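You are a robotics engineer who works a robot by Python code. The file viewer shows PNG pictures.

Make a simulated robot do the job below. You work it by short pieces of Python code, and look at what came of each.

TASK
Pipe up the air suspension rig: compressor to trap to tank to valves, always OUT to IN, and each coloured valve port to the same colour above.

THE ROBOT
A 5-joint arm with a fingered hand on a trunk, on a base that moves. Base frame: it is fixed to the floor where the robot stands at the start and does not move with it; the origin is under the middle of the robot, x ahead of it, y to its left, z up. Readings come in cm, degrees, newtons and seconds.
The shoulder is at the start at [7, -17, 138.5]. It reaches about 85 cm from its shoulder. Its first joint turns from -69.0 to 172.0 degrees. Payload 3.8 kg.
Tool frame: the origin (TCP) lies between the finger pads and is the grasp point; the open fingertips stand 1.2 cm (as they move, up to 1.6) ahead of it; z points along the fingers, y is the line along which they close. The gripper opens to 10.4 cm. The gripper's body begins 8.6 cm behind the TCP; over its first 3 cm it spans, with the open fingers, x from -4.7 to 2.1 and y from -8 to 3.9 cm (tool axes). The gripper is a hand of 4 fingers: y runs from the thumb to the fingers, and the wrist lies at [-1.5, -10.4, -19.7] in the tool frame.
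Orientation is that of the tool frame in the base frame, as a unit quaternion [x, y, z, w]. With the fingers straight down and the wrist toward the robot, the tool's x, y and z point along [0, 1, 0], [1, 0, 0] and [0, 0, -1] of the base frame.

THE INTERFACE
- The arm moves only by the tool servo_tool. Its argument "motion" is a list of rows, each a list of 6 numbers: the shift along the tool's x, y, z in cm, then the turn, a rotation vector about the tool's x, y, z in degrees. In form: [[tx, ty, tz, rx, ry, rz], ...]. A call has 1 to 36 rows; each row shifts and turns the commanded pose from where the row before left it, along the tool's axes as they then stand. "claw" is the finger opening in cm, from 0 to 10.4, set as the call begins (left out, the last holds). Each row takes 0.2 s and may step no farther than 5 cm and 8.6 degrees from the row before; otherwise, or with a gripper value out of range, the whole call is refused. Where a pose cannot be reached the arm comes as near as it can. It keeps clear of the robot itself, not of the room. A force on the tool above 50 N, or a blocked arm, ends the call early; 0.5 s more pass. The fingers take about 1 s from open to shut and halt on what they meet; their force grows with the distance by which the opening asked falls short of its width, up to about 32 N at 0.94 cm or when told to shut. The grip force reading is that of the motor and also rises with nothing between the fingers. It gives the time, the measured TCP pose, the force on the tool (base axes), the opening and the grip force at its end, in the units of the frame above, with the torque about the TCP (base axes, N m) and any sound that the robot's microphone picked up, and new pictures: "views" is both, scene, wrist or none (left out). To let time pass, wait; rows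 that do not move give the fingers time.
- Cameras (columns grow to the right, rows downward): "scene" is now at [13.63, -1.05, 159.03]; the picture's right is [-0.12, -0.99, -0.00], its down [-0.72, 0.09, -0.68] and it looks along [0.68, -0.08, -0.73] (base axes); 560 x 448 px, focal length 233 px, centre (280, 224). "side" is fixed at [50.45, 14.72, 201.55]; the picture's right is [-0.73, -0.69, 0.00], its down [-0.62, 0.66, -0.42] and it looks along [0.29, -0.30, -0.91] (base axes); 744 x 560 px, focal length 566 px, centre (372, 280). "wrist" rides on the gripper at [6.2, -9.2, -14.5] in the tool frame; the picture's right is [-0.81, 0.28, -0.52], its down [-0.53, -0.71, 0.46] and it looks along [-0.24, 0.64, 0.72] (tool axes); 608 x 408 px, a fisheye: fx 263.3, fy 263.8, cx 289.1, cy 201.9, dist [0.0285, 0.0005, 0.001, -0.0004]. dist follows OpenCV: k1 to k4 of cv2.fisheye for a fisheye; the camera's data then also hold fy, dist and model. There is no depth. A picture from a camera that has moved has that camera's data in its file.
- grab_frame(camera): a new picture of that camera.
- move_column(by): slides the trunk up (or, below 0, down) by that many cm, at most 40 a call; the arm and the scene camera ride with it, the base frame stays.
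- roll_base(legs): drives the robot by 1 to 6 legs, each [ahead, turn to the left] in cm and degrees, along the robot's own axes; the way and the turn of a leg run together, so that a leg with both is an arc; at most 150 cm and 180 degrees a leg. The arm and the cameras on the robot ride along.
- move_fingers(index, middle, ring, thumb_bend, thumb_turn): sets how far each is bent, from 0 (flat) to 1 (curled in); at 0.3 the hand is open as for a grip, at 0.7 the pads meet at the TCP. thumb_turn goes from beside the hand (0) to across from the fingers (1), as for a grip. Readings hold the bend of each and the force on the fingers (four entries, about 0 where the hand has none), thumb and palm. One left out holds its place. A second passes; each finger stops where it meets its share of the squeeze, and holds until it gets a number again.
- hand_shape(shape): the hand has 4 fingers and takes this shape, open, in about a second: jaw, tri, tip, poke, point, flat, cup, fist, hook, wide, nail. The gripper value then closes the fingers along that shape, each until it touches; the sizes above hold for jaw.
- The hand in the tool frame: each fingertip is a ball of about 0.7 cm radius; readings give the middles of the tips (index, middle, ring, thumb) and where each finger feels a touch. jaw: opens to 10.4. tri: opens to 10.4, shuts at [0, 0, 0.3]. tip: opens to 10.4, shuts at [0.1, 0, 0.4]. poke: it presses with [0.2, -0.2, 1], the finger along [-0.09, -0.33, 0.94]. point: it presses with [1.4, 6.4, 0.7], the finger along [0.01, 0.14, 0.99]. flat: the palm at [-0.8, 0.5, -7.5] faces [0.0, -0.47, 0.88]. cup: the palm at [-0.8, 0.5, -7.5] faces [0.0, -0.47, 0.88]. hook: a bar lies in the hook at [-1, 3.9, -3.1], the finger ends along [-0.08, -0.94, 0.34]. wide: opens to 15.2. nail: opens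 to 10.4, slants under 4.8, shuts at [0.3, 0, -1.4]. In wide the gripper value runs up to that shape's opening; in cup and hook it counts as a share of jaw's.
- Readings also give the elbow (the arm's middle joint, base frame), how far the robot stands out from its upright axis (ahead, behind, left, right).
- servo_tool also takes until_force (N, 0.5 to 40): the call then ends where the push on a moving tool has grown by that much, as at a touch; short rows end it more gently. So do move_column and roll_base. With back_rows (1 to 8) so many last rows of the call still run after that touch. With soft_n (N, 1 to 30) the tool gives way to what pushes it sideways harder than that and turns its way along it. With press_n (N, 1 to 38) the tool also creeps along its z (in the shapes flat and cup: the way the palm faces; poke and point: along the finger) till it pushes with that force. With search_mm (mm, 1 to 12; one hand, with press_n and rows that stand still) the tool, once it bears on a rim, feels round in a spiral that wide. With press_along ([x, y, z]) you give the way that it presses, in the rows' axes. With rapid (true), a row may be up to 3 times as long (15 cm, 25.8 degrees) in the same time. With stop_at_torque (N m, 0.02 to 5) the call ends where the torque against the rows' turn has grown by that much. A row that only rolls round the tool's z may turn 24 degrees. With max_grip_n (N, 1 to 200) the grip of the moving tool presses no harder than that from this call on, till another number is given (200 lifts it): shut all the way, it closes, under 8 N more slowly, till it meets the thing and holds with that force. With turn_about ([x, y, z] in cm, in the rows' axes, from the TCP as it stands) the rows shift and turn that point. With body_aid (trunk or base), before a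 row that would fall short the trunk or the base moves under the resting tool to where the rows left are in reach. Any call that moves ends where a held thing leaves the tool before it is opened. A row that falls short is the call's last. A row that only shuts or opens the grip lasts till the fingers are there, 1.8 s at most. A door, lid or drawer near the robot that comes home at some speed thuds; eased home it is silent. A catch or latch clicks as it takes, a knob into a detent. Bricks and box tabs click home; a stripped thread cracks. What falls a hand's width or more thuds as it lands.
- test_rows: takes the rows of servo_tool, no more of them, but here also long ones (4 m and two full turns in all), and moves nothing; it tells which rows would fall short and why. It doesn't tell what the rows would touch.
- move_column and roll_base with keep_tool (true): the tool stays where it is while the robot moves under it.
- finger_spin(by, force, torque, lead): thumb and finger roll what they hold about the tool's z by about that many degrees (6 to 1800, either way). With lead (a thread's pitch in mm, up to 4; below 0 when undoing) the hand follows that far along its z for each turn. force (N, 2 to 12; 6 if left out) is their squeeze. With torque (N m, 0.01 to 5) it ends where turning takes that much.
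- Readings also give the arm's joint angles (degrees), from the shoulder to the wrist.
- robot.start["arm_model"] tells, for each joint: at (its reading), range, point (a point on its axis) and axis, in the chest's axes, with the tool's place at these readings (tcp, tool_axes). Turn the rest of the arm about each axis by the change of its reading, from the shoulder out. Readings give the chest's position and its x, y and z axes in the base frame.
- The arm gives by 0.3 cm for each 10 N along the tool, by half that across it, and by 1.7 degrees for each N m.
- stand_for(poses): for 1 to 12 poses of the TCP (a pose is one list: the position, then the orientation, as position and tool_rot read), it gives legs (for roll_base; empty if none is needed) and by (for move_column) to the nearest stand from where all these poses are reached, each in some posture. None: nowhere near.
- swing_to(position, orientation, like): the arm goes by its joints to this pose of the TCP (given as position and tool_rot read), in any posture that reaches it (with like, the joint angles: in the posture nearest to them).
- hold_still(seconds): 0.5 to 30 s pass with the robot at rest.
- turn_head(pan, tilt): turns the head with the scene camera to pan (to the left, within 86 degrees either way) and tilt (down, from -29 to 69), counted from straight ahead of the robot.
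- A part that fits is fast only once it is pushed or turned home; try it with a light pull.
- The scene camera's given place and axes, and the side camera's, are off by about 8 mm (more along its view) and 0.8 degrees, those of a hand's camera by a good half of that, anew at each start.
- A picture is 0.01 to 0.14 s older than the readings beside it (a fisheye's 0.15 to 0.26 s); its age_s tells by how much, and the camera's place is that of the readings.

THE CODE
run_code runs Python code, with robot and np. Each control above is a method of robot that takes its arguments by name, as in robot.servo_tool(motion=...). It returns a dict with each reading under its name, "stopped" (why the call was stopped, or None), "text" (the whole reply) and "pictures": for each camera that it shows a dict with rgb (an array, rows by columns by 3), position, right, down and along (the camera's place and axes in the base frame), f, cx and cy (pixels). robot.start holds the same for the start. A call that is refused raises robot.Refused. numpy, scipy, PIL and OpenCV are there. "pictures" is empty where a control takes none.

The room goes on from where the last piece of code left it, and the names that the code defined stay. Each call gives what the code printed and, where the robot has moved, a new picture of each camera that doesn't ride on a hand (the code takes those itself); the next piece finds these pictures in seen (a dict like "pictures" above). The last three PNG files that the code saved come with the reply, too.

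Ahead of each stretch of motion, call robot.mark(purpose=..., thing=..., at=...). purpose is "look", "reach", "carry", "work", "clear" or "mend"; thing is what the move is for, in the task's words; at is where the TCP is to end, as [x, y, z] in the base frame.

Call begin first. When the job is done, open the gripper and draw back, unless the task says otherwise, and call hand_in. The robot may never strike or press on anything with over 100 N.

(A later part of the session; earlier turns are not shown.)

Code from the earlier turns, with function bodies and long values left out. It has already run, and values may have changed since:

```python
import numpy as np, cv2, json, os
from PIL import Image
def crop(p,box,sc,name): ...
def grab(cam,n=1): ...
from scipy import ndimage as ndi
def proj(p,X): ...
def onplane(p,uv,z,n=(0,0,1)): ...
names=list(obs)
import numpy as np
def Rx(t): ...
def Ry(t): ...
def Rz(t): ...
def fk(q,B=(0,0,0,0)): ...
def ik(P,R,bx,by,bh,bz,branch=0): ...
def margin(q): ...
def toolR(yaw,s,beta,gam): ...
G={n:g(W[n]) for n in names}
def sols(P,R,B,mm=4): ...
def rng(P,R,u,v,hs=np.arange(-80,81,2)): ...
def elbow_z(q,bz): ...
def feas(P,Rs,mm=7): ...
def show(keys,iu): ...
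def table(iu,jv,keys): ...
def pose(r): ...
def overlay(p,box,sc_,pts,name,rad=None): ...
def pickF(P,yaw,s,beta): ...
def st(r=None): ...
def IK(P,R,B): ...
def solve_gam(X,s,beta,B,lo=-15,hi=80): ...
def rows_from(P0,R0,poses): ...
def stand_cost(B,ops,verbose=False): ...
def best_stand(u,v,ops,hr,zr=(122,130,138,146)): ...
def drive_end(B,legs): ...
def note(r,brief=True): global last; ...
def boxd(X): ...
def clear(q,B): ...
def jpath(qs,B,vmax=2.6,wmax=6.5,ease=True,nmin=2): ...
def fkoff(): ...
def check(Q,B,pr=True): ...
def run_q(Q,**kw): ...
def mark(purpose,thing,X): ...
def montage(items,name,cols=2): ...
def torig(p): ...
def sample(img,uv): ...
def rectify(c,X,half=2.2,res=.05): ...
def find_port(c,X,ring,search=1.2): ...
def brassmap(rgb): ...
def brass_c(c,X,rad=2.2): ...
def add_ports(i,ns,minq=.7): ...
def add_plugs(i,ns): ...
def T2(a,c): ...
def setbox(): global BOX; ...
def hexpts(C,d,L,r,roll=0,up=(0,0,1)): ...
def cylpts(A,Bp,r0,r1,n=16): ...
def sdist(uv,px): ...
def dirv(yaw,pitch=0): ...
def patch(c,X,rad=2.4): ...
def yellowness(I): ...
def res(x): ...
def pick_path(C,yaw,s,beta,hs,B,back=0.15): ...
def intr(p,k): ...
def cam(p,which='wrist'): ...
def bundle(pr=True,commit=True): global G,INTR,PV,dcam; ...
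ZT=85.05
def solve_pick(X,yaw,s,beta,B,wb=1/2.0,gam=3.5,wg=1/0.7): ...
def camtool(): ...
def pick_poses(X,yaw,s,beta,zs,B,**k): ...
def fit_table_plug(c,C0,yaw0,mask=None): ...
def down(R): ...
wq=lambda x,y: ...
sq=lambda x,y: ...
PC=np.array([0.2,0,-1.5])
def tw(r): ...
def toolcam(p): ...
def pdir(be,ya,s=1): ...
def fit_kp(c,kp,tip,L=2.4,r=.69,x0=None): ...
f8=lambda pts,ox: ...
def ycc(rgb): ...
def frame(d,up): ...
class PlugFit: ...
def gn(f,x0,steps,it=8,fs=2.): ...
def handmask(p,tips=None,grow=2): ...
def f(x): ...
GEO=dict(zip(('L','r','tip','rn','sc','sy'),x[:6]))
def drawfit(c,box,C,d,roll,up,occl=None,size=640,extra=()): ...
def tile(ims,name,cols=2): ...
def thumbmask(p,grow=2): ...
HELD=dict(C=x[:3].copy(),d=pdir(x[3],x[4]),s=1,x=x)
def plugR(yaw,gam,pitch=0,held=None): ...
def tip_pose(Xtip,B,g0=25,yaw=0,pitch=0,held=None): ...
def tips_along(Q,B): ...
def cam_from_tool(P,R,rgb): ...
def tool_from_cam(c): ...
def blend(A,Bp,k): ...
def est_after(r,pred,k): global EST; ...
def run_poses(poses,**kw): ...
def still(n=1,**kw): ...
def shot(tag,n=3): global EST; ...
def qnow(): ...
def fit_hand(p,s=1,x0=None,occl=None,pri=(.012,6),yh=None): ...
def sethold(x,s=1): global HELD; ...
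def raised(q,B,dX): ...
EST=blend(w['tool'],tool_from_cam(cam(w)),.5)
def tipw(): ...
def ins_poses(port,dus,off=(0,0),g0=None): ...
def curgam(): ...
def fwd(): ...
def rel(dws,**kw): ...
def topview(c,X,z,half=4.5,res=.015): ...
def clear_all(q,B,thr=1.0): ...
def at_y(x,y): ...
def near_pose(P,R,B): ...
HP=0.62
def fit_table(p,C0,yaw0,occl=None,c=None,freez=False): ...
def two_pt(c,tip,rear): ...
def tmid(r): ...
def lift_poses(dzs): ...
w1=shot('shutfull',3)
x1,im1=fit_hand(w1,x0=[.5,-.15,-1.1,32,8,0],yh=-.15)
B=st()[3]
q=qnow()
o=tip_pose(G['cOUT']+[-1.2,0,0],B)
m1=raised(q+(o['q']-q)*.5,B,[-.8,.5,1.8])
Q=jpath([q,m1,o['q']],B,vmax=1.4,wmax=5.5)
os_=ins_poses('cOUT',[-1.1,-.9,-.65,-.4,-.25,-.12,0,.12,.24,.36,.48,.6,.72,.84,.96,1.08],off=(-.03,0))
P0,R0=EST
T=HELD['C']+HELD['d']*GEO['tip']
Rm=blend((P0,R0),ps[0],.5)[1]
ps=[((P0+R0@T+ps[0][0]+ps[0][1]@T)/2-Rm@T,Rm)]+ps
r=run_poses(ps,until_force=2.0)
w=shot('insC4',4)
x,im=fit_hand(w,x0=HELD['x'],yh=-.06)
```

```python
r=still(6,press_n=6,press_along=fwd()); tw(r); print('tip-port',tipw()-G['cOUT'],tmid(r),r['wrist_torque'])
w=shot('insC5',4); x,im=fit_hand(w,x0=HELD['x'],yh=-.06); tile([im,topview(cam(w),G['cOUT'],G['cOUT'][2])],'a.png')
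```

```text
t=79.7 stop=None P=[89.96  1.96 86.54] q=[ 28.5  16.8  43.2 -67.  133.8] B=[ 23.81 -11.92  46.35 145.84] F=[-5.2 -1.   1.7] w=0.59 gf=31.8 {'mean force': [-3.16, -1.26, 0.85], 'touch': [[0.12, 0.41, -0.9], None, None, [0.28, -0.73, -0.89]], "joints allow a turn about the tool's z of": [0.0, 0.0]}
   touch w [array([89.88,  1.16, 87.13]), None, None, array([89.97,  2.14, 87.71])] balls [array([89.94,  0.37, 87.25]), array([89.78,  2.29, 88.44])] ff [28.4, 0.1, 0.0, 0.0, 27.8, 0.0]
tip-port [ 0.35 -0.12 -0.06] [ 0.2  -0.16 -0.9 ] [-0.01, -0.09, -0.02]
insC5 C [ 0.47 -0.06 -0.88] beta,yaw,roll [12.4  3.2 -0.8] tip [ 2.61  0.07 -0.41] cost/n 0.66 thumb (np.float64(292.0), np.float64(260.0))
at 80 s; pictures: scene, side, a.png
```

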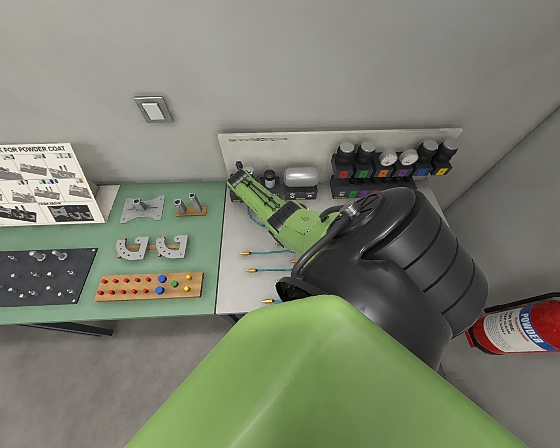

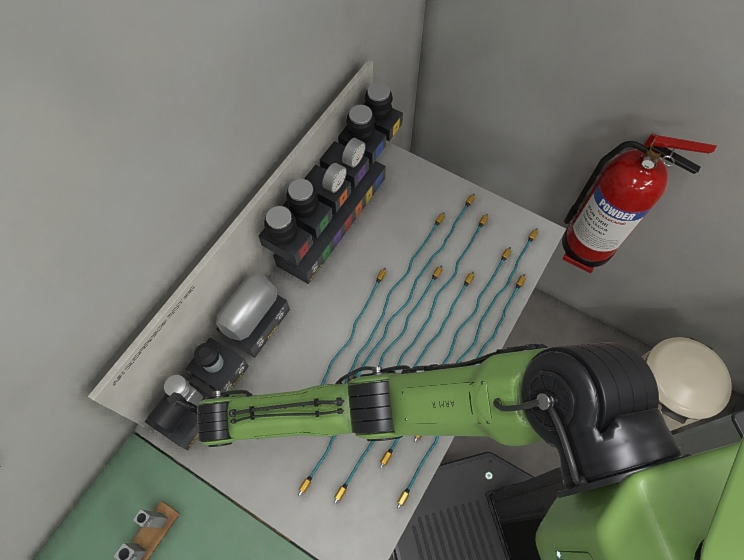

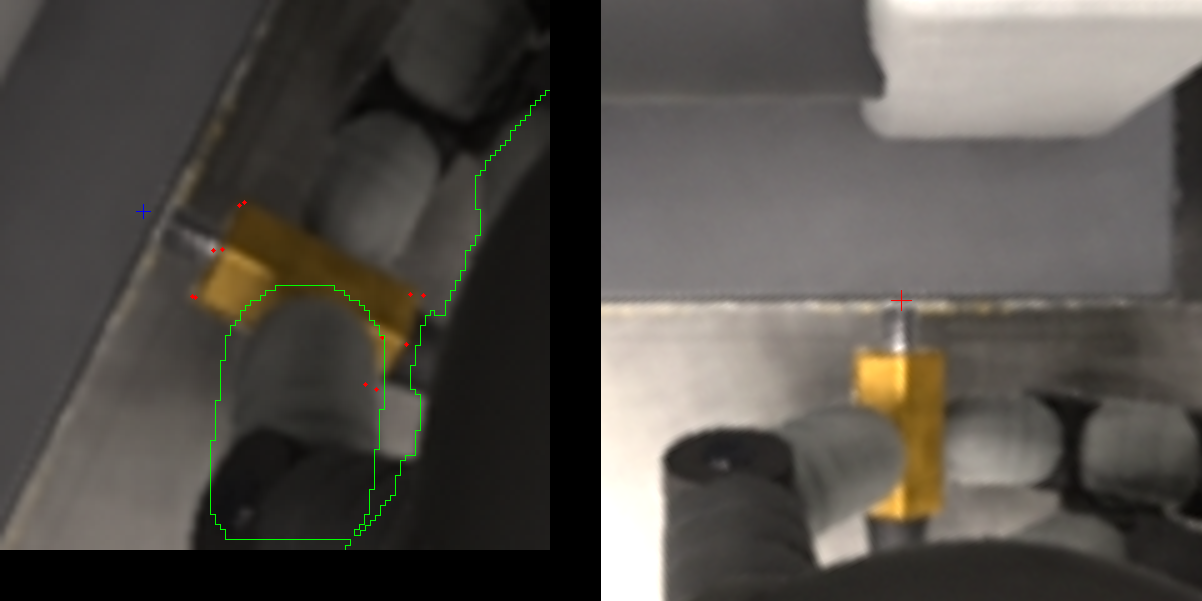

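```python
r=rel([[0,-.02,.02]]*2+[[0,0,0]]*5,press_n=12,press_along=fwd()); tw(r); print('tip-port',tipw()-G['cOUT'],tmid(r),r['wrist_torque'])
w=shot('insC6',4); x,im=fit_hand(w,x0=HELD['x'],yh=-.06); tile([im,topview(cam(w),G['cOUT'],G['cOUT'][2])],'a.png')
```

```text
t=81.4 stop=None P=[90.35  1.92 86.62] q=[ 29.6  16.9  41.  -66.1 133.3] B=[ 23.75 -11.94  46.35 145.83] F=[-10.5  -0.5   0.6] w=0.58 gf=32.1 {'mean force': [-9.88, -1.87, 0.38], 'touch': [[0.11, 0.57, -1.06], None, None, [0.35, -0.66, -1.09]], "joints allow a turn about the tool's z of": [0.0, 0.0]}
   touch w [array([90.24,  0.9 , 87.26]), None, None, array([90.38,  1.94, 87.94])] balls [array([90.34,  0.33, 87.33]), array([90.17,  2.25, 88.52])] ff [30.6, 0.1, 0.0, 0.1, 30.2, 0.0]
tip-port [ 0.74 -0.14  0.02] [ 0.23 -0.05 -1.08] [0.01, -0.13, 0.02]
insC6 C [ 0.44 -0.05 -0.94] beta,yaw,roll [12.5  1.  -3.1] tip [ 2.58 -0.02 -0.47] cost/n 0.6 thumb (np.float64(294.0), np.float64(260.0))
at 81 s; pictures: scene, side, a.png
```

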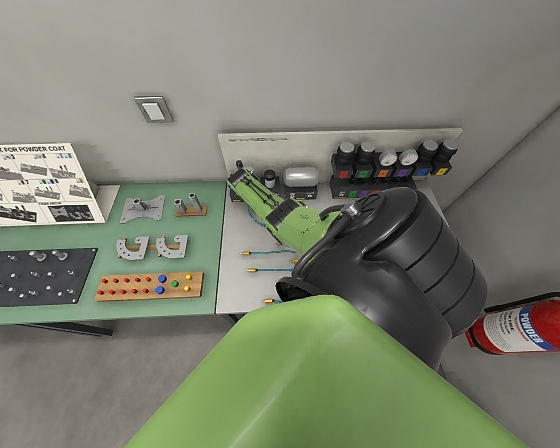

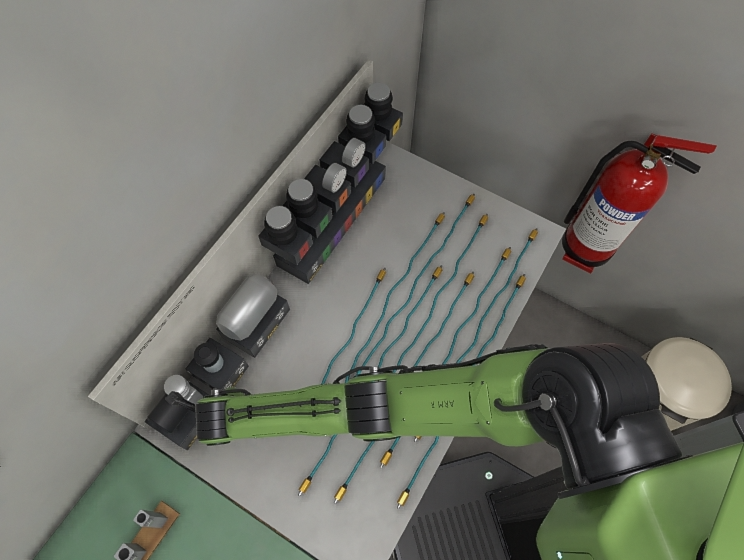

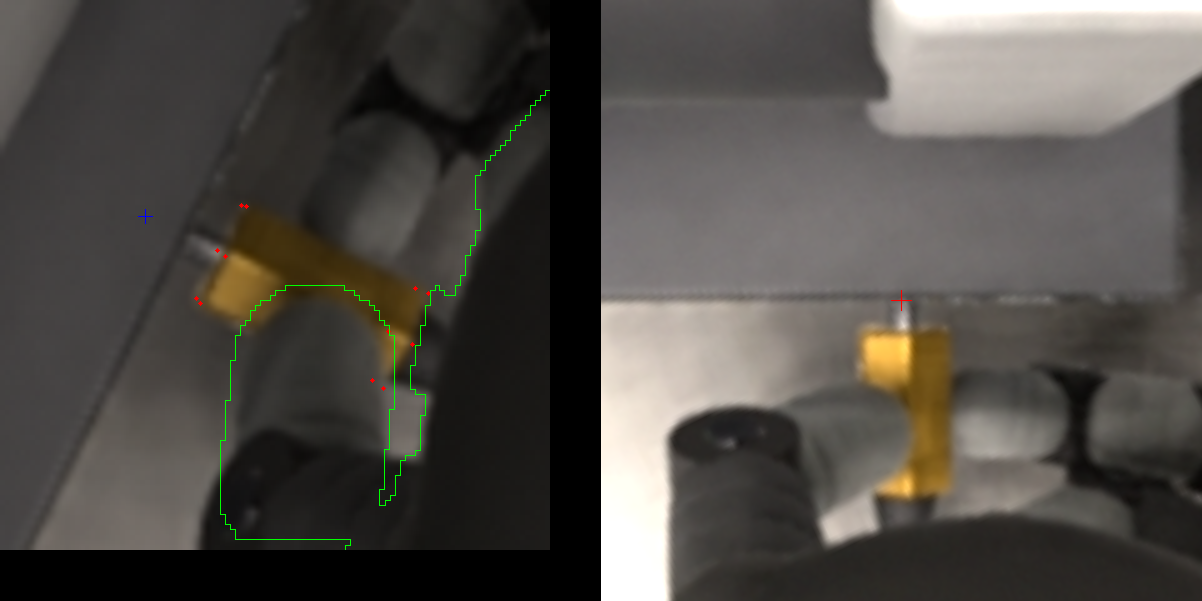

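```python
r=rel([[0,-.015,0]]*2+[[0,0,0]]*6,press_n=18,press_along=fwd()); tw(r); print('tip-port',tipw()-G['cOUT'],tmid(r),r['wrist_torque'])
w=shot('insC7',4); x,im=fit_hand(w,x0=HELD['x'],yh=-.06); tile([im,topview(cam(w),G['cOUT'],G['cOUT'][2])],'a.png')
```

```text
t=83.3 stop=None P=[90.72  1.84 86.64] q=[ 31.8  17.2  37.1 -64.3 132.7] B=[ 23.47 -11.95  46.35 145.69] F=[-16.8  -0.1   3. ] w=0.53 gf=32.1 {'mean force': [-14.84, -2.83, 2.09], 'touch': [[0.1, 0.51, -0.89], None, None, [-0.01, -0.66, -0.95]], "joints allow a turn about the tool's z of": [0.0, 0.0], 'heard': 'snap'}
   touch w [array([90.63,  0.96, 87.16]), None, None, array([90.44,  1.96, 87.76])] balls [array([90.71,  0.26, 87.34]), array([90.36,  2.23, 88.46])] ff [31.2, 0.0, 0.0, 0.1, 32.6, 0.0]
tip-port [ 1.11 -0.23  0.03] [ 0.05 -0.08 -0.92] [0.04, -0.2, -0.13]
insC7 C [ 0.28 -0.06 -0.92] beta,yaw,roll [13.8  0.1 -1. ] tip [ 2.41 -0.05 -0.4 ] cost/n 0.57 thumb (np.float64(295.0), np.float64(261.0))
at 83 s; pictures: scene, side, a.png
```

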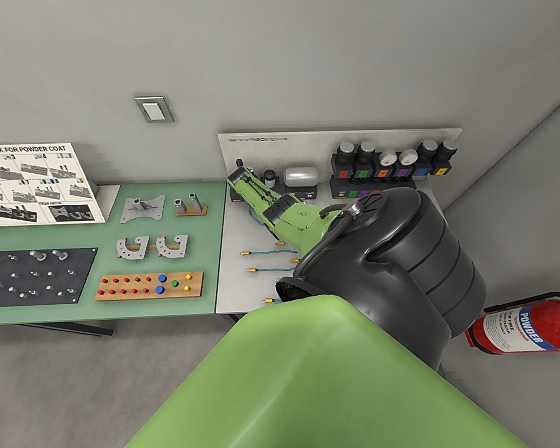

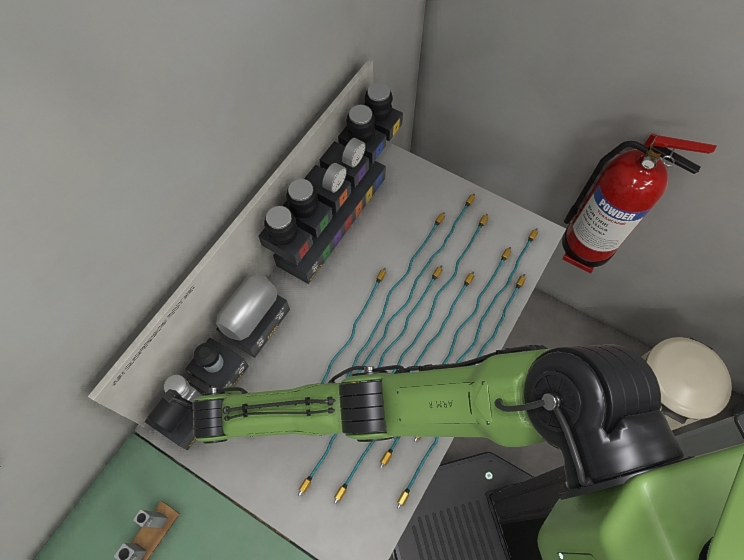

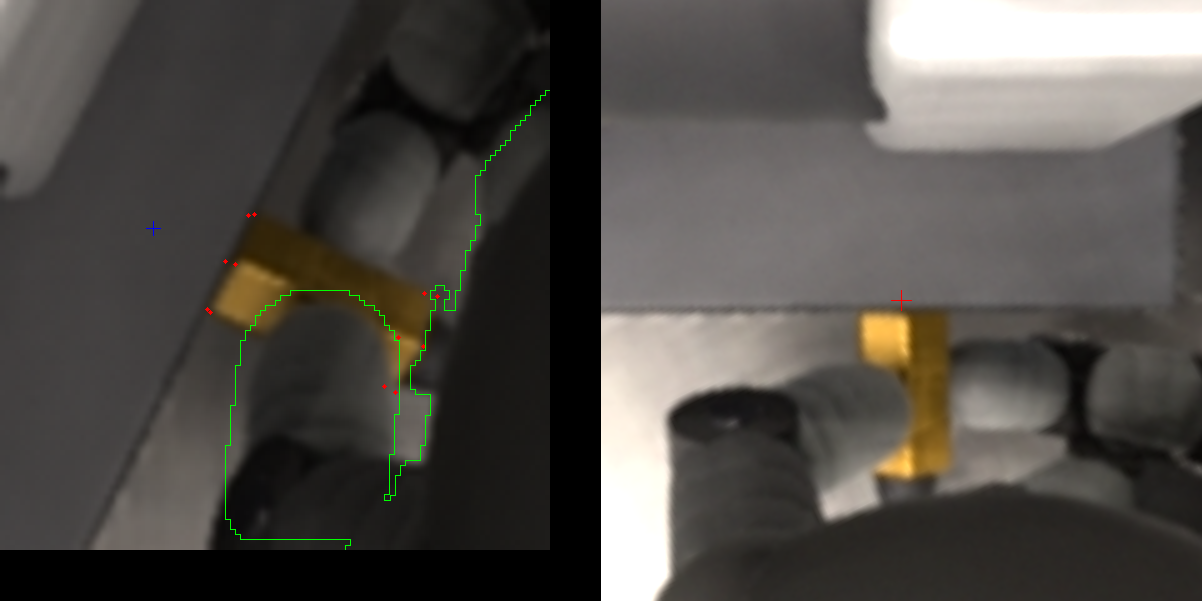

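```python
def back(): return [float(v) for v in EST[1].T@[-1,0,0]]
r=still(6,press_n=4,press_along=back()); tw(r); print('tip-port',tipw()-G['cOUT'])
w=shot('pullC',2); tile([topview(cam(w),G['cOUT'],G['cOUT'][2])],'a.png',1)
```

```text
t=84.8 stop=None P=[90.69  1.99 86.63] q=[ 29.   17.   42.5 -66.3 133.9] B=[ 24.14 -12.11  46.33 145.8 ] F=[ 5.2 -2.6  0.3] w=0.48 gf=32.3 {'mean force': [1.52, -0.7, 0.23], 'touch': [[0.19, 0.52, -0.92], None, None, [0.13, -0.72, -0.83]], "joints allow a turn about the tool's z of": [0.0, 0.0]}
   touch w [array([90.67,  1.07, 87.19]), None, None, array([90.55,  2.2 , 87.71])] balls [array([90.67,  0.4 , 87.32]), array([90.48,  2.32, 88.57])] ff [31.3, 0.1, 0.0, 0.0, 29.1, 0.0]
tip-port [ 1.06 -0.09  0.04]
at 85 s; pictures: scene, side, a.png
```

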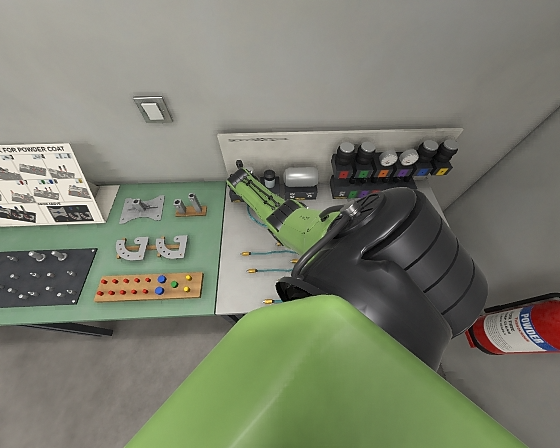

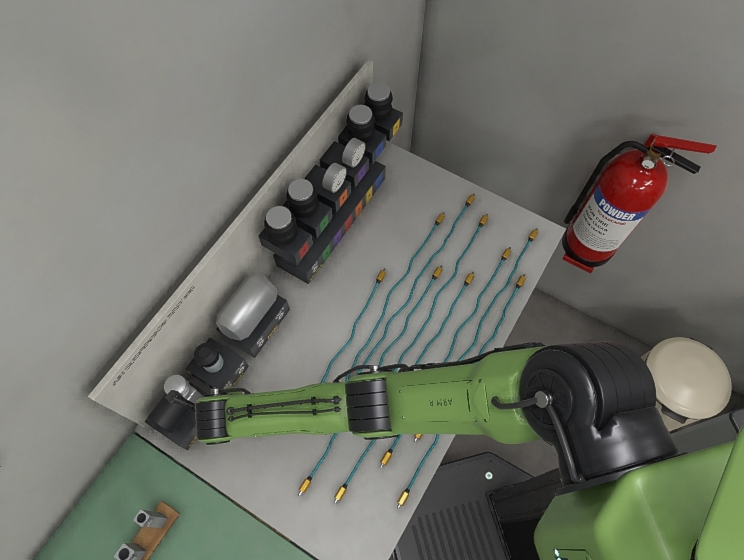

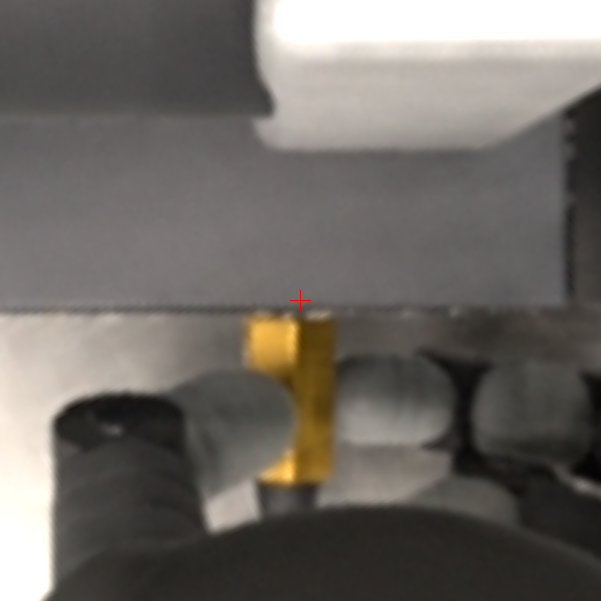

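```python
def release(thing,out=None,claw=2.3):
    B=st()[3]; P,R=EST; out=np.array([-2.5,0,0])+R@[0,0,-4.5] if out is None else np.array(out)
    mark('clear',thing,P+out)
    r=still(1,claw=claw); B=st()[3]; P,R=EST
    qa=near_pose(P+R@[0,0,-1.6]+[-.25,0,0],R,B); qb=near_pose(P+out,R,B)
    Q=jpath([qnow(),qa,qb],B,vmax=1.3); check(Q,B)
    return run_q(Q)
r=release('first hose at compressor OUT')
sd_=grab('side',3); crop(sd_,(140,170,560,530),3,'b.png'); w=shot('afterC',2); crop(w,(0,0,608,408),2,'a.png')
```

```text
t=87.0 stop=None P=[90.69  2.03 86.65] q=[ 29.4  17.   41.8 -66.1 133.7] B=[ 24.09 -12.01  46.35 145.7 ] F=[0.3 0.6 0.8] w=2.25 gf=0.0 {'mean force': [0.98, -0.51, -0.18], "joints allow a turn about the tool's z of": [0.0, 0.0]}
rows 7 minclear (0.82, 1, 5) at 0 margin 33.2
 tcp [[90.5, 1.8, 87.0], [90.1, 1.4, 87.7], [89.5, 0.9, 88.6], [88.6, 0.5, 89.3], [87.8, 0.1, 89.8], [87.3, -0.1, 90.2], [87.0, -0.2, 90.4]] [86.99 -0.18 90.36]
t=88.8 stop=None P=[86.75 -0.2  90.47] q=[ 16.3  18.2  69.9 -81.9 137.5] B=[ 24.07 -12.05  46.34 145.7 ] F=[-0.3 -0.  -0.7] w=2.24 gf=0.0 {"joints allow a turn about the tool's z of": [0.0, 0.0]}
   err [-0.24 -0.02  0.11] [ 0.22 -0.05 -0.37]
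at 89 s; pictures: scene, side, b.png, a.png
```

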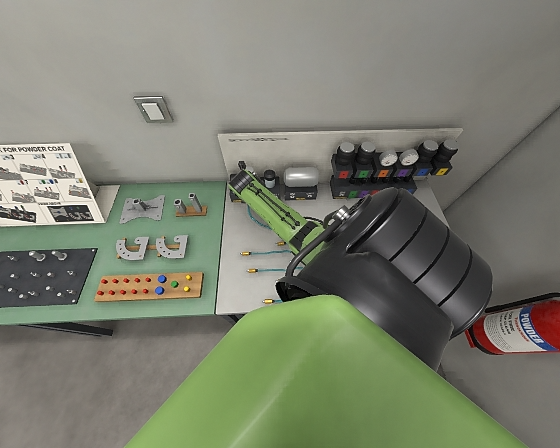

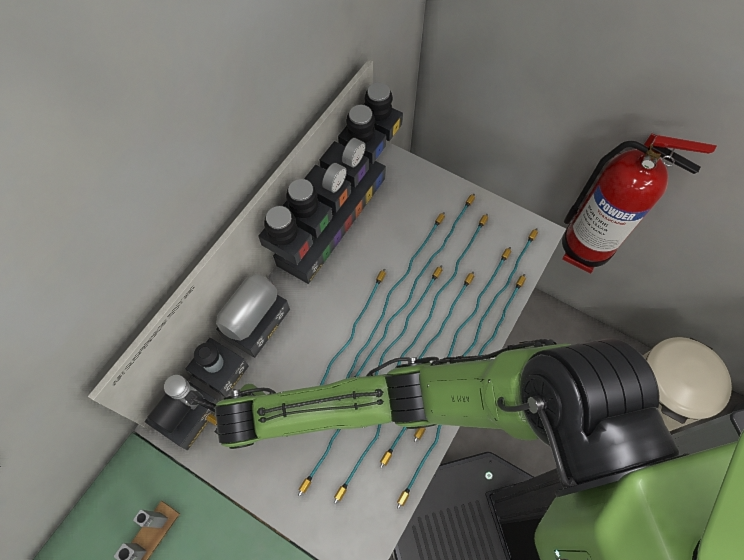

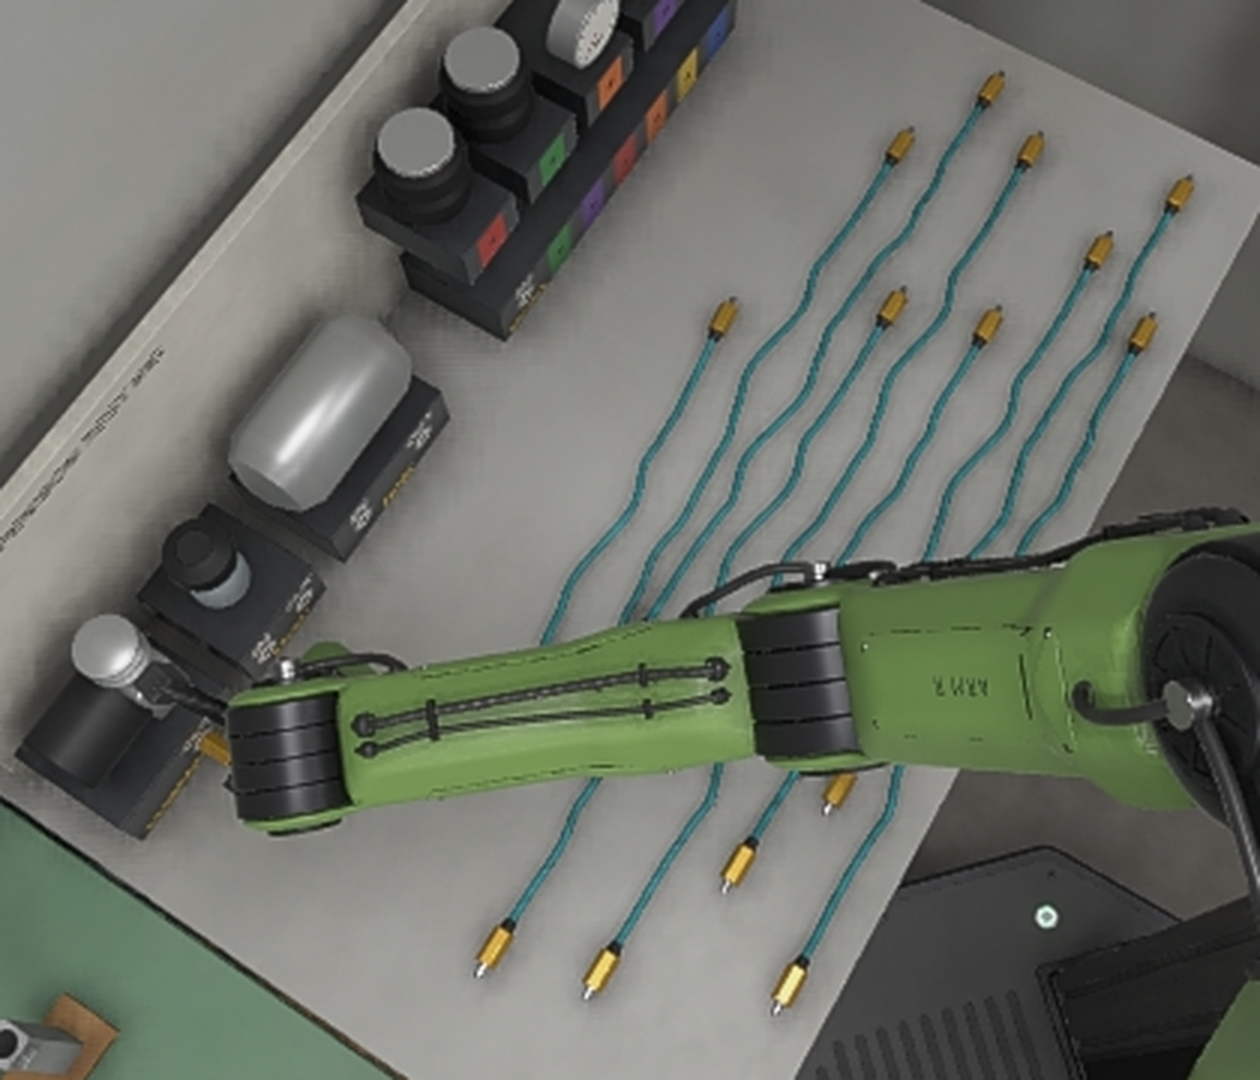

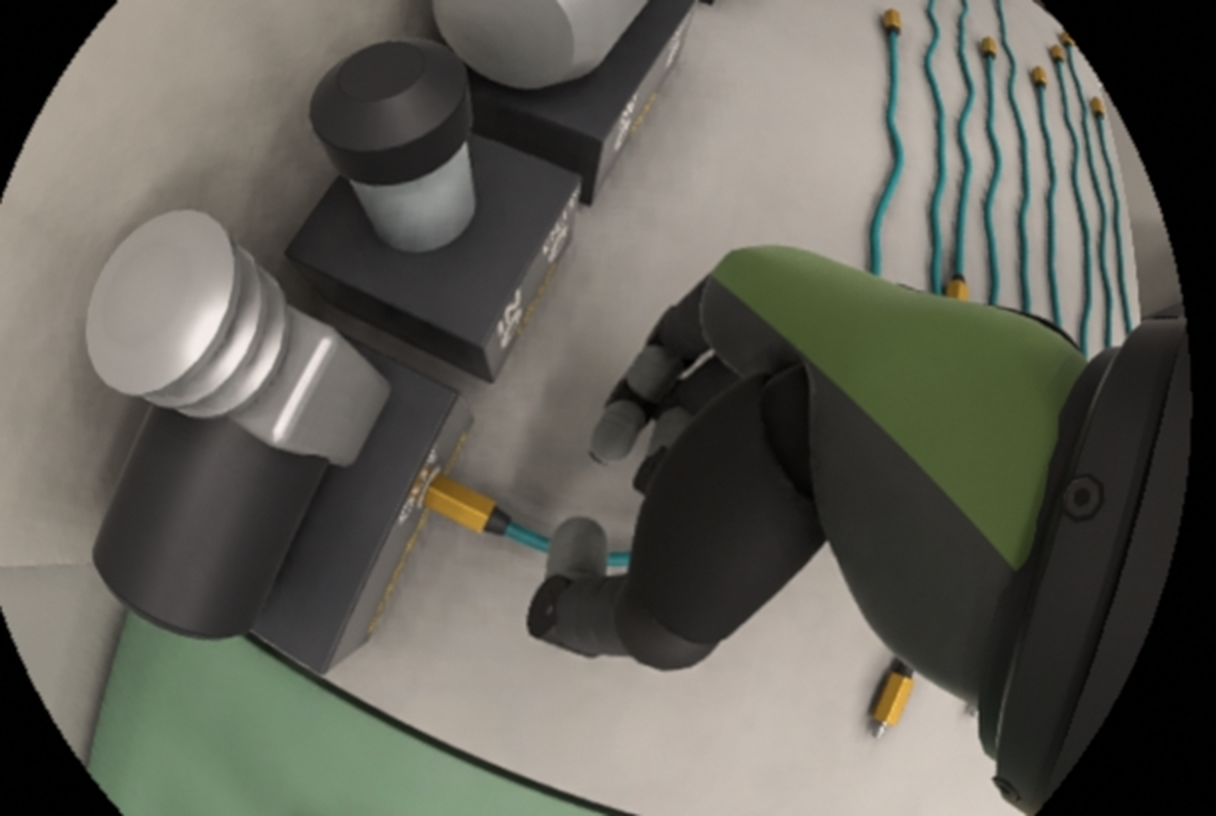

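```python
def tablemap(c,name=None,u=(44,96),v=(-82,14),res=.07,z=None):
    uu=np.arange(u[1],u[0],-res); vv=np.arange(v[1],v[0],-res); Vv,Uu=np.meshgrid(vv,uu)
    pts=np.stack([Uu,Vv,0*Uu+(ZT+.5 if z is None else z)],-1).reshape(-1,3); uv=proj(c,pts).reshape(*Uu.shape,2)-.5
    I=cv2.remap(c['rgb'],uv[...,0].astype(np.float32),uv[...,1].astype(np.float32),cv2.INTER_CUBIC)
    for a in range(int(np.ceil(u[0]/10))*10,int(u[1]),10):
        y=int((u[1]-a)/res); I[y,::4]=(255,255,255); cv2.putText(I,str(a),(2,y-2),0,.45,(255,255,0),1)
    for a in range(int(np.ceil(v[0]/10))*10,int(v[1]),10):
        x_=int((v[1]-a)/res); I[::4,x_]=(255,255,255); cv2.putText(I,str(a),(x_+2,I.shape[0]-4),0,.45,(255,255,0),1)
    if name: Image.fromarray(I).save(name)
    return I
def side_plugs(p):
    c=cam(p,'side'); m=brassmap(c['rgb']); l,n=ndi.label(m>.35,np.ones((3,3))); out=[]
    for i in range(1,n+1):
        ys,xs=np.nonzero(l==i)
        if len(ys)<25: continue
        X=np.array([onplane(c,(a+.5,e+.5),ZT+HP) for a,e in zip(xs,ys)]); C=X.mean(0)
        if not(46<C[0]<91.5 and -80<C[1]<14): continue
        ev,evec=np.linalg.eigh(np.cov(X[:,:2].T)); d=evec[:,1]; out.append((C[:2].round(2).tolist(),round(float(np.degrees(np.arctan2(d[1],d[0]))%180),0),len(ys)))
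    return sorted(out,key=lambda a:-a[0][0])
def look(name='m.png'):
    global sd_
    sd_=grab('side',4); tablemap(cam(sd_,'side'),name); print(side_plugs(sd_))
look()
print({n:G[n][:2].round(2).tolist() for n in names[:18]})
def stand_cost(B,ops,verbose=False):
    c=0
    for op in ops:
        if op[0]=='pick':
            _,X,yaw,s,beta=op; o=solve_pick(np.array([X[0],X[1],ZT+.85]),yaw,s,beta,B,gam=.5); q=o['q']
            c+=o['cost']+(0 if o['ok'] else 100)+(max(0,q[1]-40)/12)**2+(max(0,10-margin(q))/3)**2+(max(0,-8-q[1])/3)**2+(max(0,35-q[2])/6)**2+(max(0,q[2]-125)/6)**2
            if verbose: print('  pick',np.round(X,1),o['ok'],o['x'].round(1),q.round(0),clear(q,B))
        else:
            _,port,s,beta,glo,ghi=op; h=dict(C=np.array([.25,-.05,-1.])+.3*pdir(beta,0,s),d=pdir(beta,0,s),s=s)
            o=tip_pose(G[port]+[.3,0,0],np.array(B,float),(glo+ghi)/2,held=h)
            if o is None: c+=100; continue
            q=o['q']; gm=o['gam']
            if verbose: print('  ins',port,round(gm,1),q.round(0),clear_all(q,B,.6))
            c+=(max(0,glo-gm,gm-ghi)/3)**2+(max(0,q[1]-50)/12)**2+(max(0,12-margin(q))/3)**2+(max(0,-8-q[1])/3)**2+(max(0,35-q[2])/6)**2
    return c
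def best_stand(ops,hr,zr=(122,130,138,146),uv=None,n=4):
    u,v=st()[3][:2] if uv is None else uv
    return sorted((round(float(stand_cost((u,v,h,z),ops)),1),int(h),z) for h in hr for z in zr)[:n]
opP=('pick',[79,-45.3],-90,-1,48); opI=('ins','tIN',-1,45,12,30)
print(best_stand([opP],range(-30,70,6),n=8)); print(best_stand([opI],range(-10,70,6),n=12)); print(best_stand([opP,opI],range(-10,70,6)))
```

```text
[([79.06, -43.54], 97.0, 59), ([74.96, -63.76], 91.0, 52), ([71.28, -72.3], 92.0, 50), ([68.68, -51.13], 93.0, 59), ([68.44, 2.18], 88.0, 98), ([66.01, -68.89], 93.0, 52), ([61.88, -0.3], 89.0, 91), ([61.81, -53.52], 89.0, 61), ([57.75, -10.43], 90.0, 92), ([57.47, -63.62], 88.0, 58), ([54.57, -18.1], 89.0, 77), ([54.35, -71.37], 87.0, 56), ([51.65, -59.01], 91.0, 59), ([51.2, -5.94], 95.0, 50)]
{'L1': [79.27, -11.19], 'R1': [83.11, -64.36], 'L2': [74.88, -10.51], 'R2': [74.94, -63.85], 'L3': [71.51, -19.12], 'R3': [71.22, -72.32], 'L4': [68.46, 2.31], 'R4': [68.68, -51.18], 'L5': [64.82, -15.75], 'R5': [66.01, -68.94], 'L6': [61.83, -0.21], 'R6': [61.81, -53.61], 'L7': [57.74, -10.42], 'R7': [57.46, -63.69], 'L8': [54.57, -18.27], 'R8': [54.29, -71.49], 'L9': [51.17, -5.81], 'R9': [51.62, -59.09]}
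[(5.2, 60, 138), (6.1, 30, 122), (6.1, 42, 130), (6.9, 66, 138), (7.2, 24, 122), (10.1, 36, 130), (10.3, 54, 138), (19.7, 18, 122)]
[(0.0, 14, 138), (0.0, 20, 122), (0.0, 20, 130), (0.0, 20, 138), (0.0, 20, 146), (0.0, 26, 138), (0.0, 26, 146), (0.1, 26, 130), (0.2, 26, 122), (0.3, 14, 130), (0.3, 68, 146), (0.5, 32, 146)]
[(4.9, 26, 122), (9.5, 68, 138), (11.3, 62, 138), (15.1, 20, 122)]
at 89 s; pictures: m.png
```

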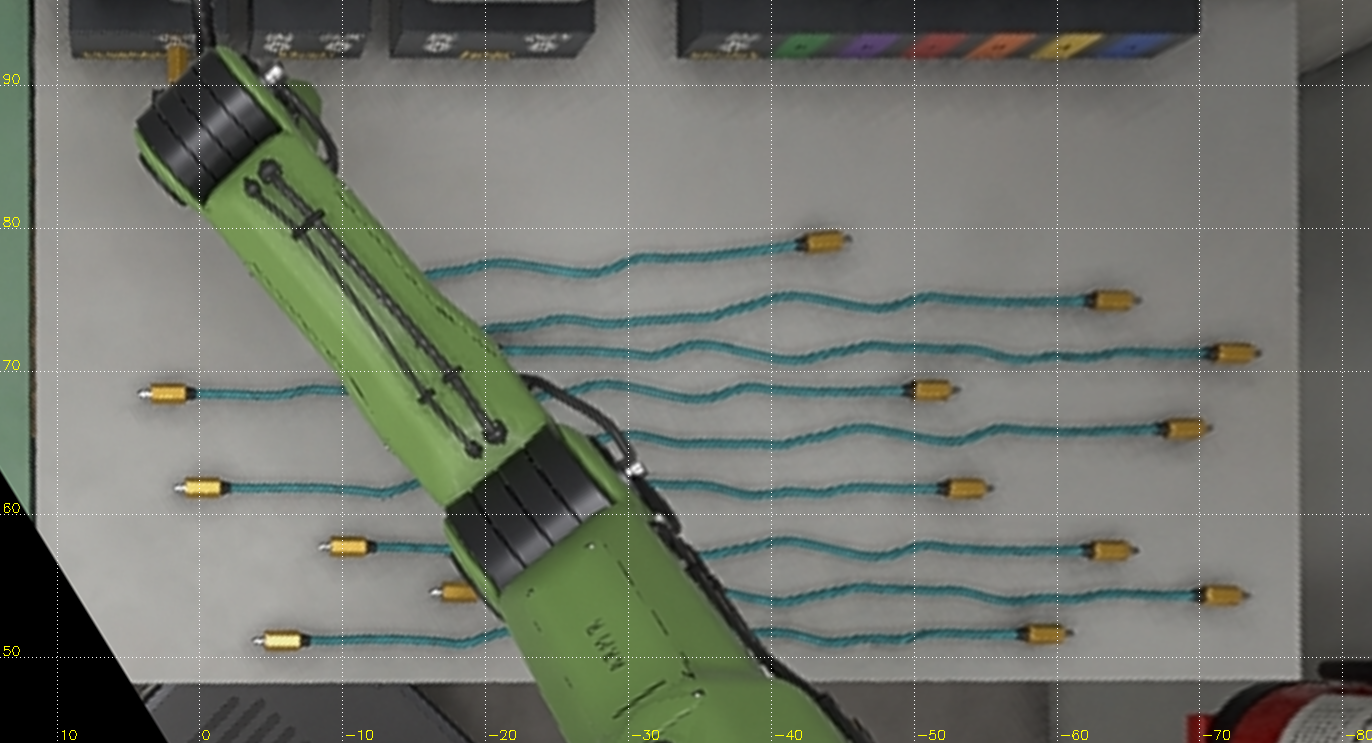

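```python
R1=np.array([79.06,-43.54,ZT+HP])
for be in (48,40):
    opP=('pick',R1,-85,-1,be)
    bs=best_stand([opP],range(-20,70,5),zr=(114,118,122,126,130,134,138,146),n=7); print(be,bs)
    for c_,h,z in bs[:5]:
        print(h,z); stand_cost((24,-12,h,z),[opP,('ins','tIN',-1,be-4,12,30)],True)
```

```text
48 [(1.7, 20, 114), (3.6, 25, 118), (5.4, 20, 118), (5.7, 15, 114), (5.8, 30, 122), (7.3, 35, 126), (7.6, 25, 122)]
20 114
  pick [ 79.1 -43.5  85.7] True [ 0.6  0.  -0.5] [ -5.  55. 124. -95.  15.] (0.19, 2, 0)
  ins tIN 27.0 [ 36.  -4.  96. -94. -93.] []
25 118
  pick [ 79.1 -43.5  85.7] True [-0.3 -0.   0.4] [-18.  63. 121. -91.  31.] (0.19, 2, 0)
  ins tIN 30.7 [ 31.   2.  97. -91. -91.] []
20 118
  pick [ 79.1 -43.5  85.7] True [ 3.1  0.2 -3.4] [-10.  54. 120. -86.  18.] (0.19, 2, 0)
  ins tIN 27.1 [ 32.  -4.  94. -88. -93.] []
15 114
  pick [ 79.1 -43.5  85.7] True [ 4.6  0.1 -3.4] [  2.  46. 123. -91.   3.] (-0.61, 19, 0)
  ins tIN 23.5 [ 37. -10.  93. -91. -95.] []
30 122
  pick [ 79.1 -43.5  85.7] True [-0.1 -0.   0.4] [-31.  69. 117. -85.  47.] (0.19, 2, 0)
  ins tIN 34.5 [ 26.   8.  96. -87. -88.] [(1, 0, 0.31), (2, 0, 0.44)]
40 [(0.3, 15, 118), (0.5, 15, 114), (0.9, 20, 122), (1.3, 10, 114), (2.4, 25, 126), (2.8, 20, 118), (3.2, 15, 122)]
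15 118
  pick [ 79.1 -43.5  85.7] True [ 0.9  0.  -0.8] [  0.  43. 118. -87.   8.] (0.22, 2, 0)
  ins tIN 24.1 [ 38.  -9.  85. -91. -90.] [(7, 3, 0.31)]
15 114
  pick [ 79.1 -43.5  85.7] True [-1.3 -0.   1. ] [  5.  44. 121. -96.   5.] (-1.57, 19, 0)
  ins tIN 23.9 [ 42.  -9.  87. -97. -90.] [(7, 3, 0.31)]
20 122
  pick [ 79.1 -43.5  85.7] True [ 0.5  0.  -0.6] [-10.  50. 115. -81.  21.] (0.22, 2, 0)
  ins tIN 27.5 [ 34.  -4.  85. -87. -89.] [(7, 3, 0.31)]
10 114
  pick [ 79.1 -43.5  85.7] True [ 2.4  0.  -1.5] [ 10.  36. 120. -93.  -5.] (-2.98, 19, 0)
  ins tIN 20.9 [ 43. -14.  84. -94. -91.] [(7, 3, 0.31)]
25 126
  pick [ 79.1 -43.5  85.7] True [ 0.6  0.1 -1.4] [-21.  56. 111. -75.  35.] (0.22, 2, 0)
  ins tIN 30.9 [ 30.   2.  84. -84. -86.] [(7, 3, 0.31)]
at 89 s; pictures: none, as the robot has not moved
```

```python
def transfer(qt,h=None,z=None,via=(),claw=None,dry=False,vmax=3.2):
    """arm to joint vector qt, base to heading h, trunk to z, in a safe order"""
    global EST
    B=st()[3]; q=qnow(); h=B[2] if h is None else h; z=B[3] if z is None else z
    dh=h-B[2]; dz=z-B[3]; do_h=abs(dh)>1.2; do_z=abs(dz)>1.5
    order=['arm','base','col'] if dz<-1.5 else ['col','arm','base'] if dz>1.5 else ['arm','base']
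    Bc=B.copy(); qc=q; plan=[]
    for s_ in order:
        if s_=='arm':
            Q=jpath([qc]+list(via)+[qt],Bc,vmax=vmax,wmax=7); print('arm:',end=' '); m=check(Q,Bc); qc=qt; plan.append(('arm',Q,m))
        elif s_=='base' and do_h:
            m=min(clear(qc,Bc+[0,0,dh*t,0]) for t in np.linspace(0,1,12)); print('base',round(dh,1),m); Bc=Bc+[0,0,dh,0]; plan.append(('base',dh,m[0]))
        elif s_=='col' and do_z:
            m=min(clear(qc,Bc+[0,0,0,dz*t]) for t in np.linspace(0,1,8)); print('col',round(dz,1),m); Bc=Bc+[0,0,0,dz]; plan.append(('col',dz,m[0]))
    if dry: return
    assert min(p[2] for p in plan)>0.5
    for kind,a,_ in plan:
        if kind=='arm':
            r=run_q(a,**({} if claw is None else {'claw':claw}))
        elif kind=='base': r=note(robot.roll_base(legs=[[0,float(a)]])); EST=st()[:2]
        else: r=note(robot.move_column(by=float(a))); EST=st()[:2]
        if r['stopped']: print('STOPPED'); return r
    return r
Bt=np.array([24,-12,22,118.])
o=solve_pick(np.array([R1[0],R1[1],ZT+5.5]),-85,-1,46,Bt,gam=.5,wg=1/3,wb=1/5); print(o['x'],o['q'],o['ok'])
o2=solve_pick(np.array([R1[0],R1[1],ZT+.85]),-85,-1,46,Bt,gam=.5); print(o2['x'],o2['q'])
transfer(o['q'],22,118,dry=True)
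```

```text
[-0.63 -0.58  3.76] [ -8.55  59.4  124.53 -97.02  20.31] True
[ 0.45  0.04 -0.55] [-12.25  56.92 120.23 -88.87  23.48]
arm: rows 23 minclear (0.29, 1, 8) at 5 margin 18.0
 tcp [[87.1, -0.8, 90.9], [89.0, -5.0, 94.3], [90.0, -8.9, 98.2], [90.4, -12.2, 102.1], [90.2, -14.9, 106.0], [89.6, -16.9, 110.0], [88.8, -18.4, 113.9], [88.0, -19.1, 117.1]] [ 87.85 -19.21 117.43]
base -24.3 (10.94, 2, 12)
col -27.7 (4.86, 2, 0)
at 89 s; pictures: none, as the robot has not moved
```

```python
B=st()[3]; q=qnow()
via=[raised(q+(o['q']-q)*.35,B,[-6,0,1])]
transfer(o['q'],22,118,via=via,dry=True)
mark('reach','free plug of the first hose',o2['P'])
r=transfer(o['q'],22,118,via=via,claw=2.5)
w=shot('preR1',3); crop(w,(0,0,608,408),2,'a.png'); look()
```

```text
arm: rows 23 minclear (4.29, 1, 8) at 4 margin 16.1
 tcp [[86.8, -0.9, 91.0], [86.0, -5.5, 95.1], [84.4, -9.1, 99.3], [83.2, -11.8, 103.0], [83.0, -14.0, 106.4], [83.9, -16.1, 109.8], [85.8, -17.8, 113.5], [87.6, -19.1, 117.0]] [ 87.85 -19.21 117.43]
base -24.3 (10.94, 2, 12)
col -27.7 (4.86, 2, 0)
arm: rows 23 minclear (4.29, 1, 8) at 4 margin 16.1
 tcp [[86.8, -0.9, 91.0], [86.0, -5.5, 95.1], [84.4, -9.1, 99.3], [83.2, -11.8, 103.0], [83.0, -14.0, 106.4], [83.9, -16.1, 109.8], [85.8, -17.8, 113.5], [87.6, -19.1, 117.0]] [ 87.85 -19.21 117.43]
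base -24.3 (10.94, 2, 12)
col -27.7 (4.86, 2, 0)
t=93.9 stop=None P=[ 87.92 -19.26 117.26] q=[ -8.8  59.5 124.  -96.3  20. ] B=[ 24.09 -12.06  46.34 145.7 ] F=[0.3 0.4 0.2] w=2.32 gf=0.1 {"joints allow a turn about the tool's z of": [0.0, 0.0]}
   err [ 0.07 -0.06 -0.17] [-0.28  0.2   0.37]
t=95.9 stop=None P=[ 79.29 -44.73 117.23] q=[ -8.7  59.4 124.  -96.4  20.2] B=[ 23.9  -12.11  22.31 145.71] F=[-0.9 -0.2  0.7] w=2.32 gf=0.1 
t=99.5 stop=None P=[ 79.45 -44.77  89.71] q=[ -8.7  59.3 123.9 -96.3  20.1] B=[ 23.9  -12.06  22.32 118.34] F=[-0.1 -0.5  0.3] w=2.32 gf=0.1 
[([91.46, 1.6], 178.0, 87), ([74.97, -63.69], 92.0, 53), ([71.92, -10.74], 95.0, 85), ([71.5, -19.15], 92.0, 80), ([71.29, -72.29], 93.0, 49), ([68.67, -51.11], 92.0, 58), ([68.44, 2.18], 88.0, 98), ([66.01, -68.86], 93.0, 51), ([64.84, -15.76], 91.0, 82), ([61.88, -0.3], 89.0, 91), ([57.75, -10.5], 88.0, 87), ([57.47, -63.58], 90.0, 58), ([54.58, -18.25], 91.0, 87), ([54.35, -71.4], 87.0, 54), ([51.18, -5.95], 98.0, 46)]
at 99 s; pictures: scene, side, a.png, m.png
```

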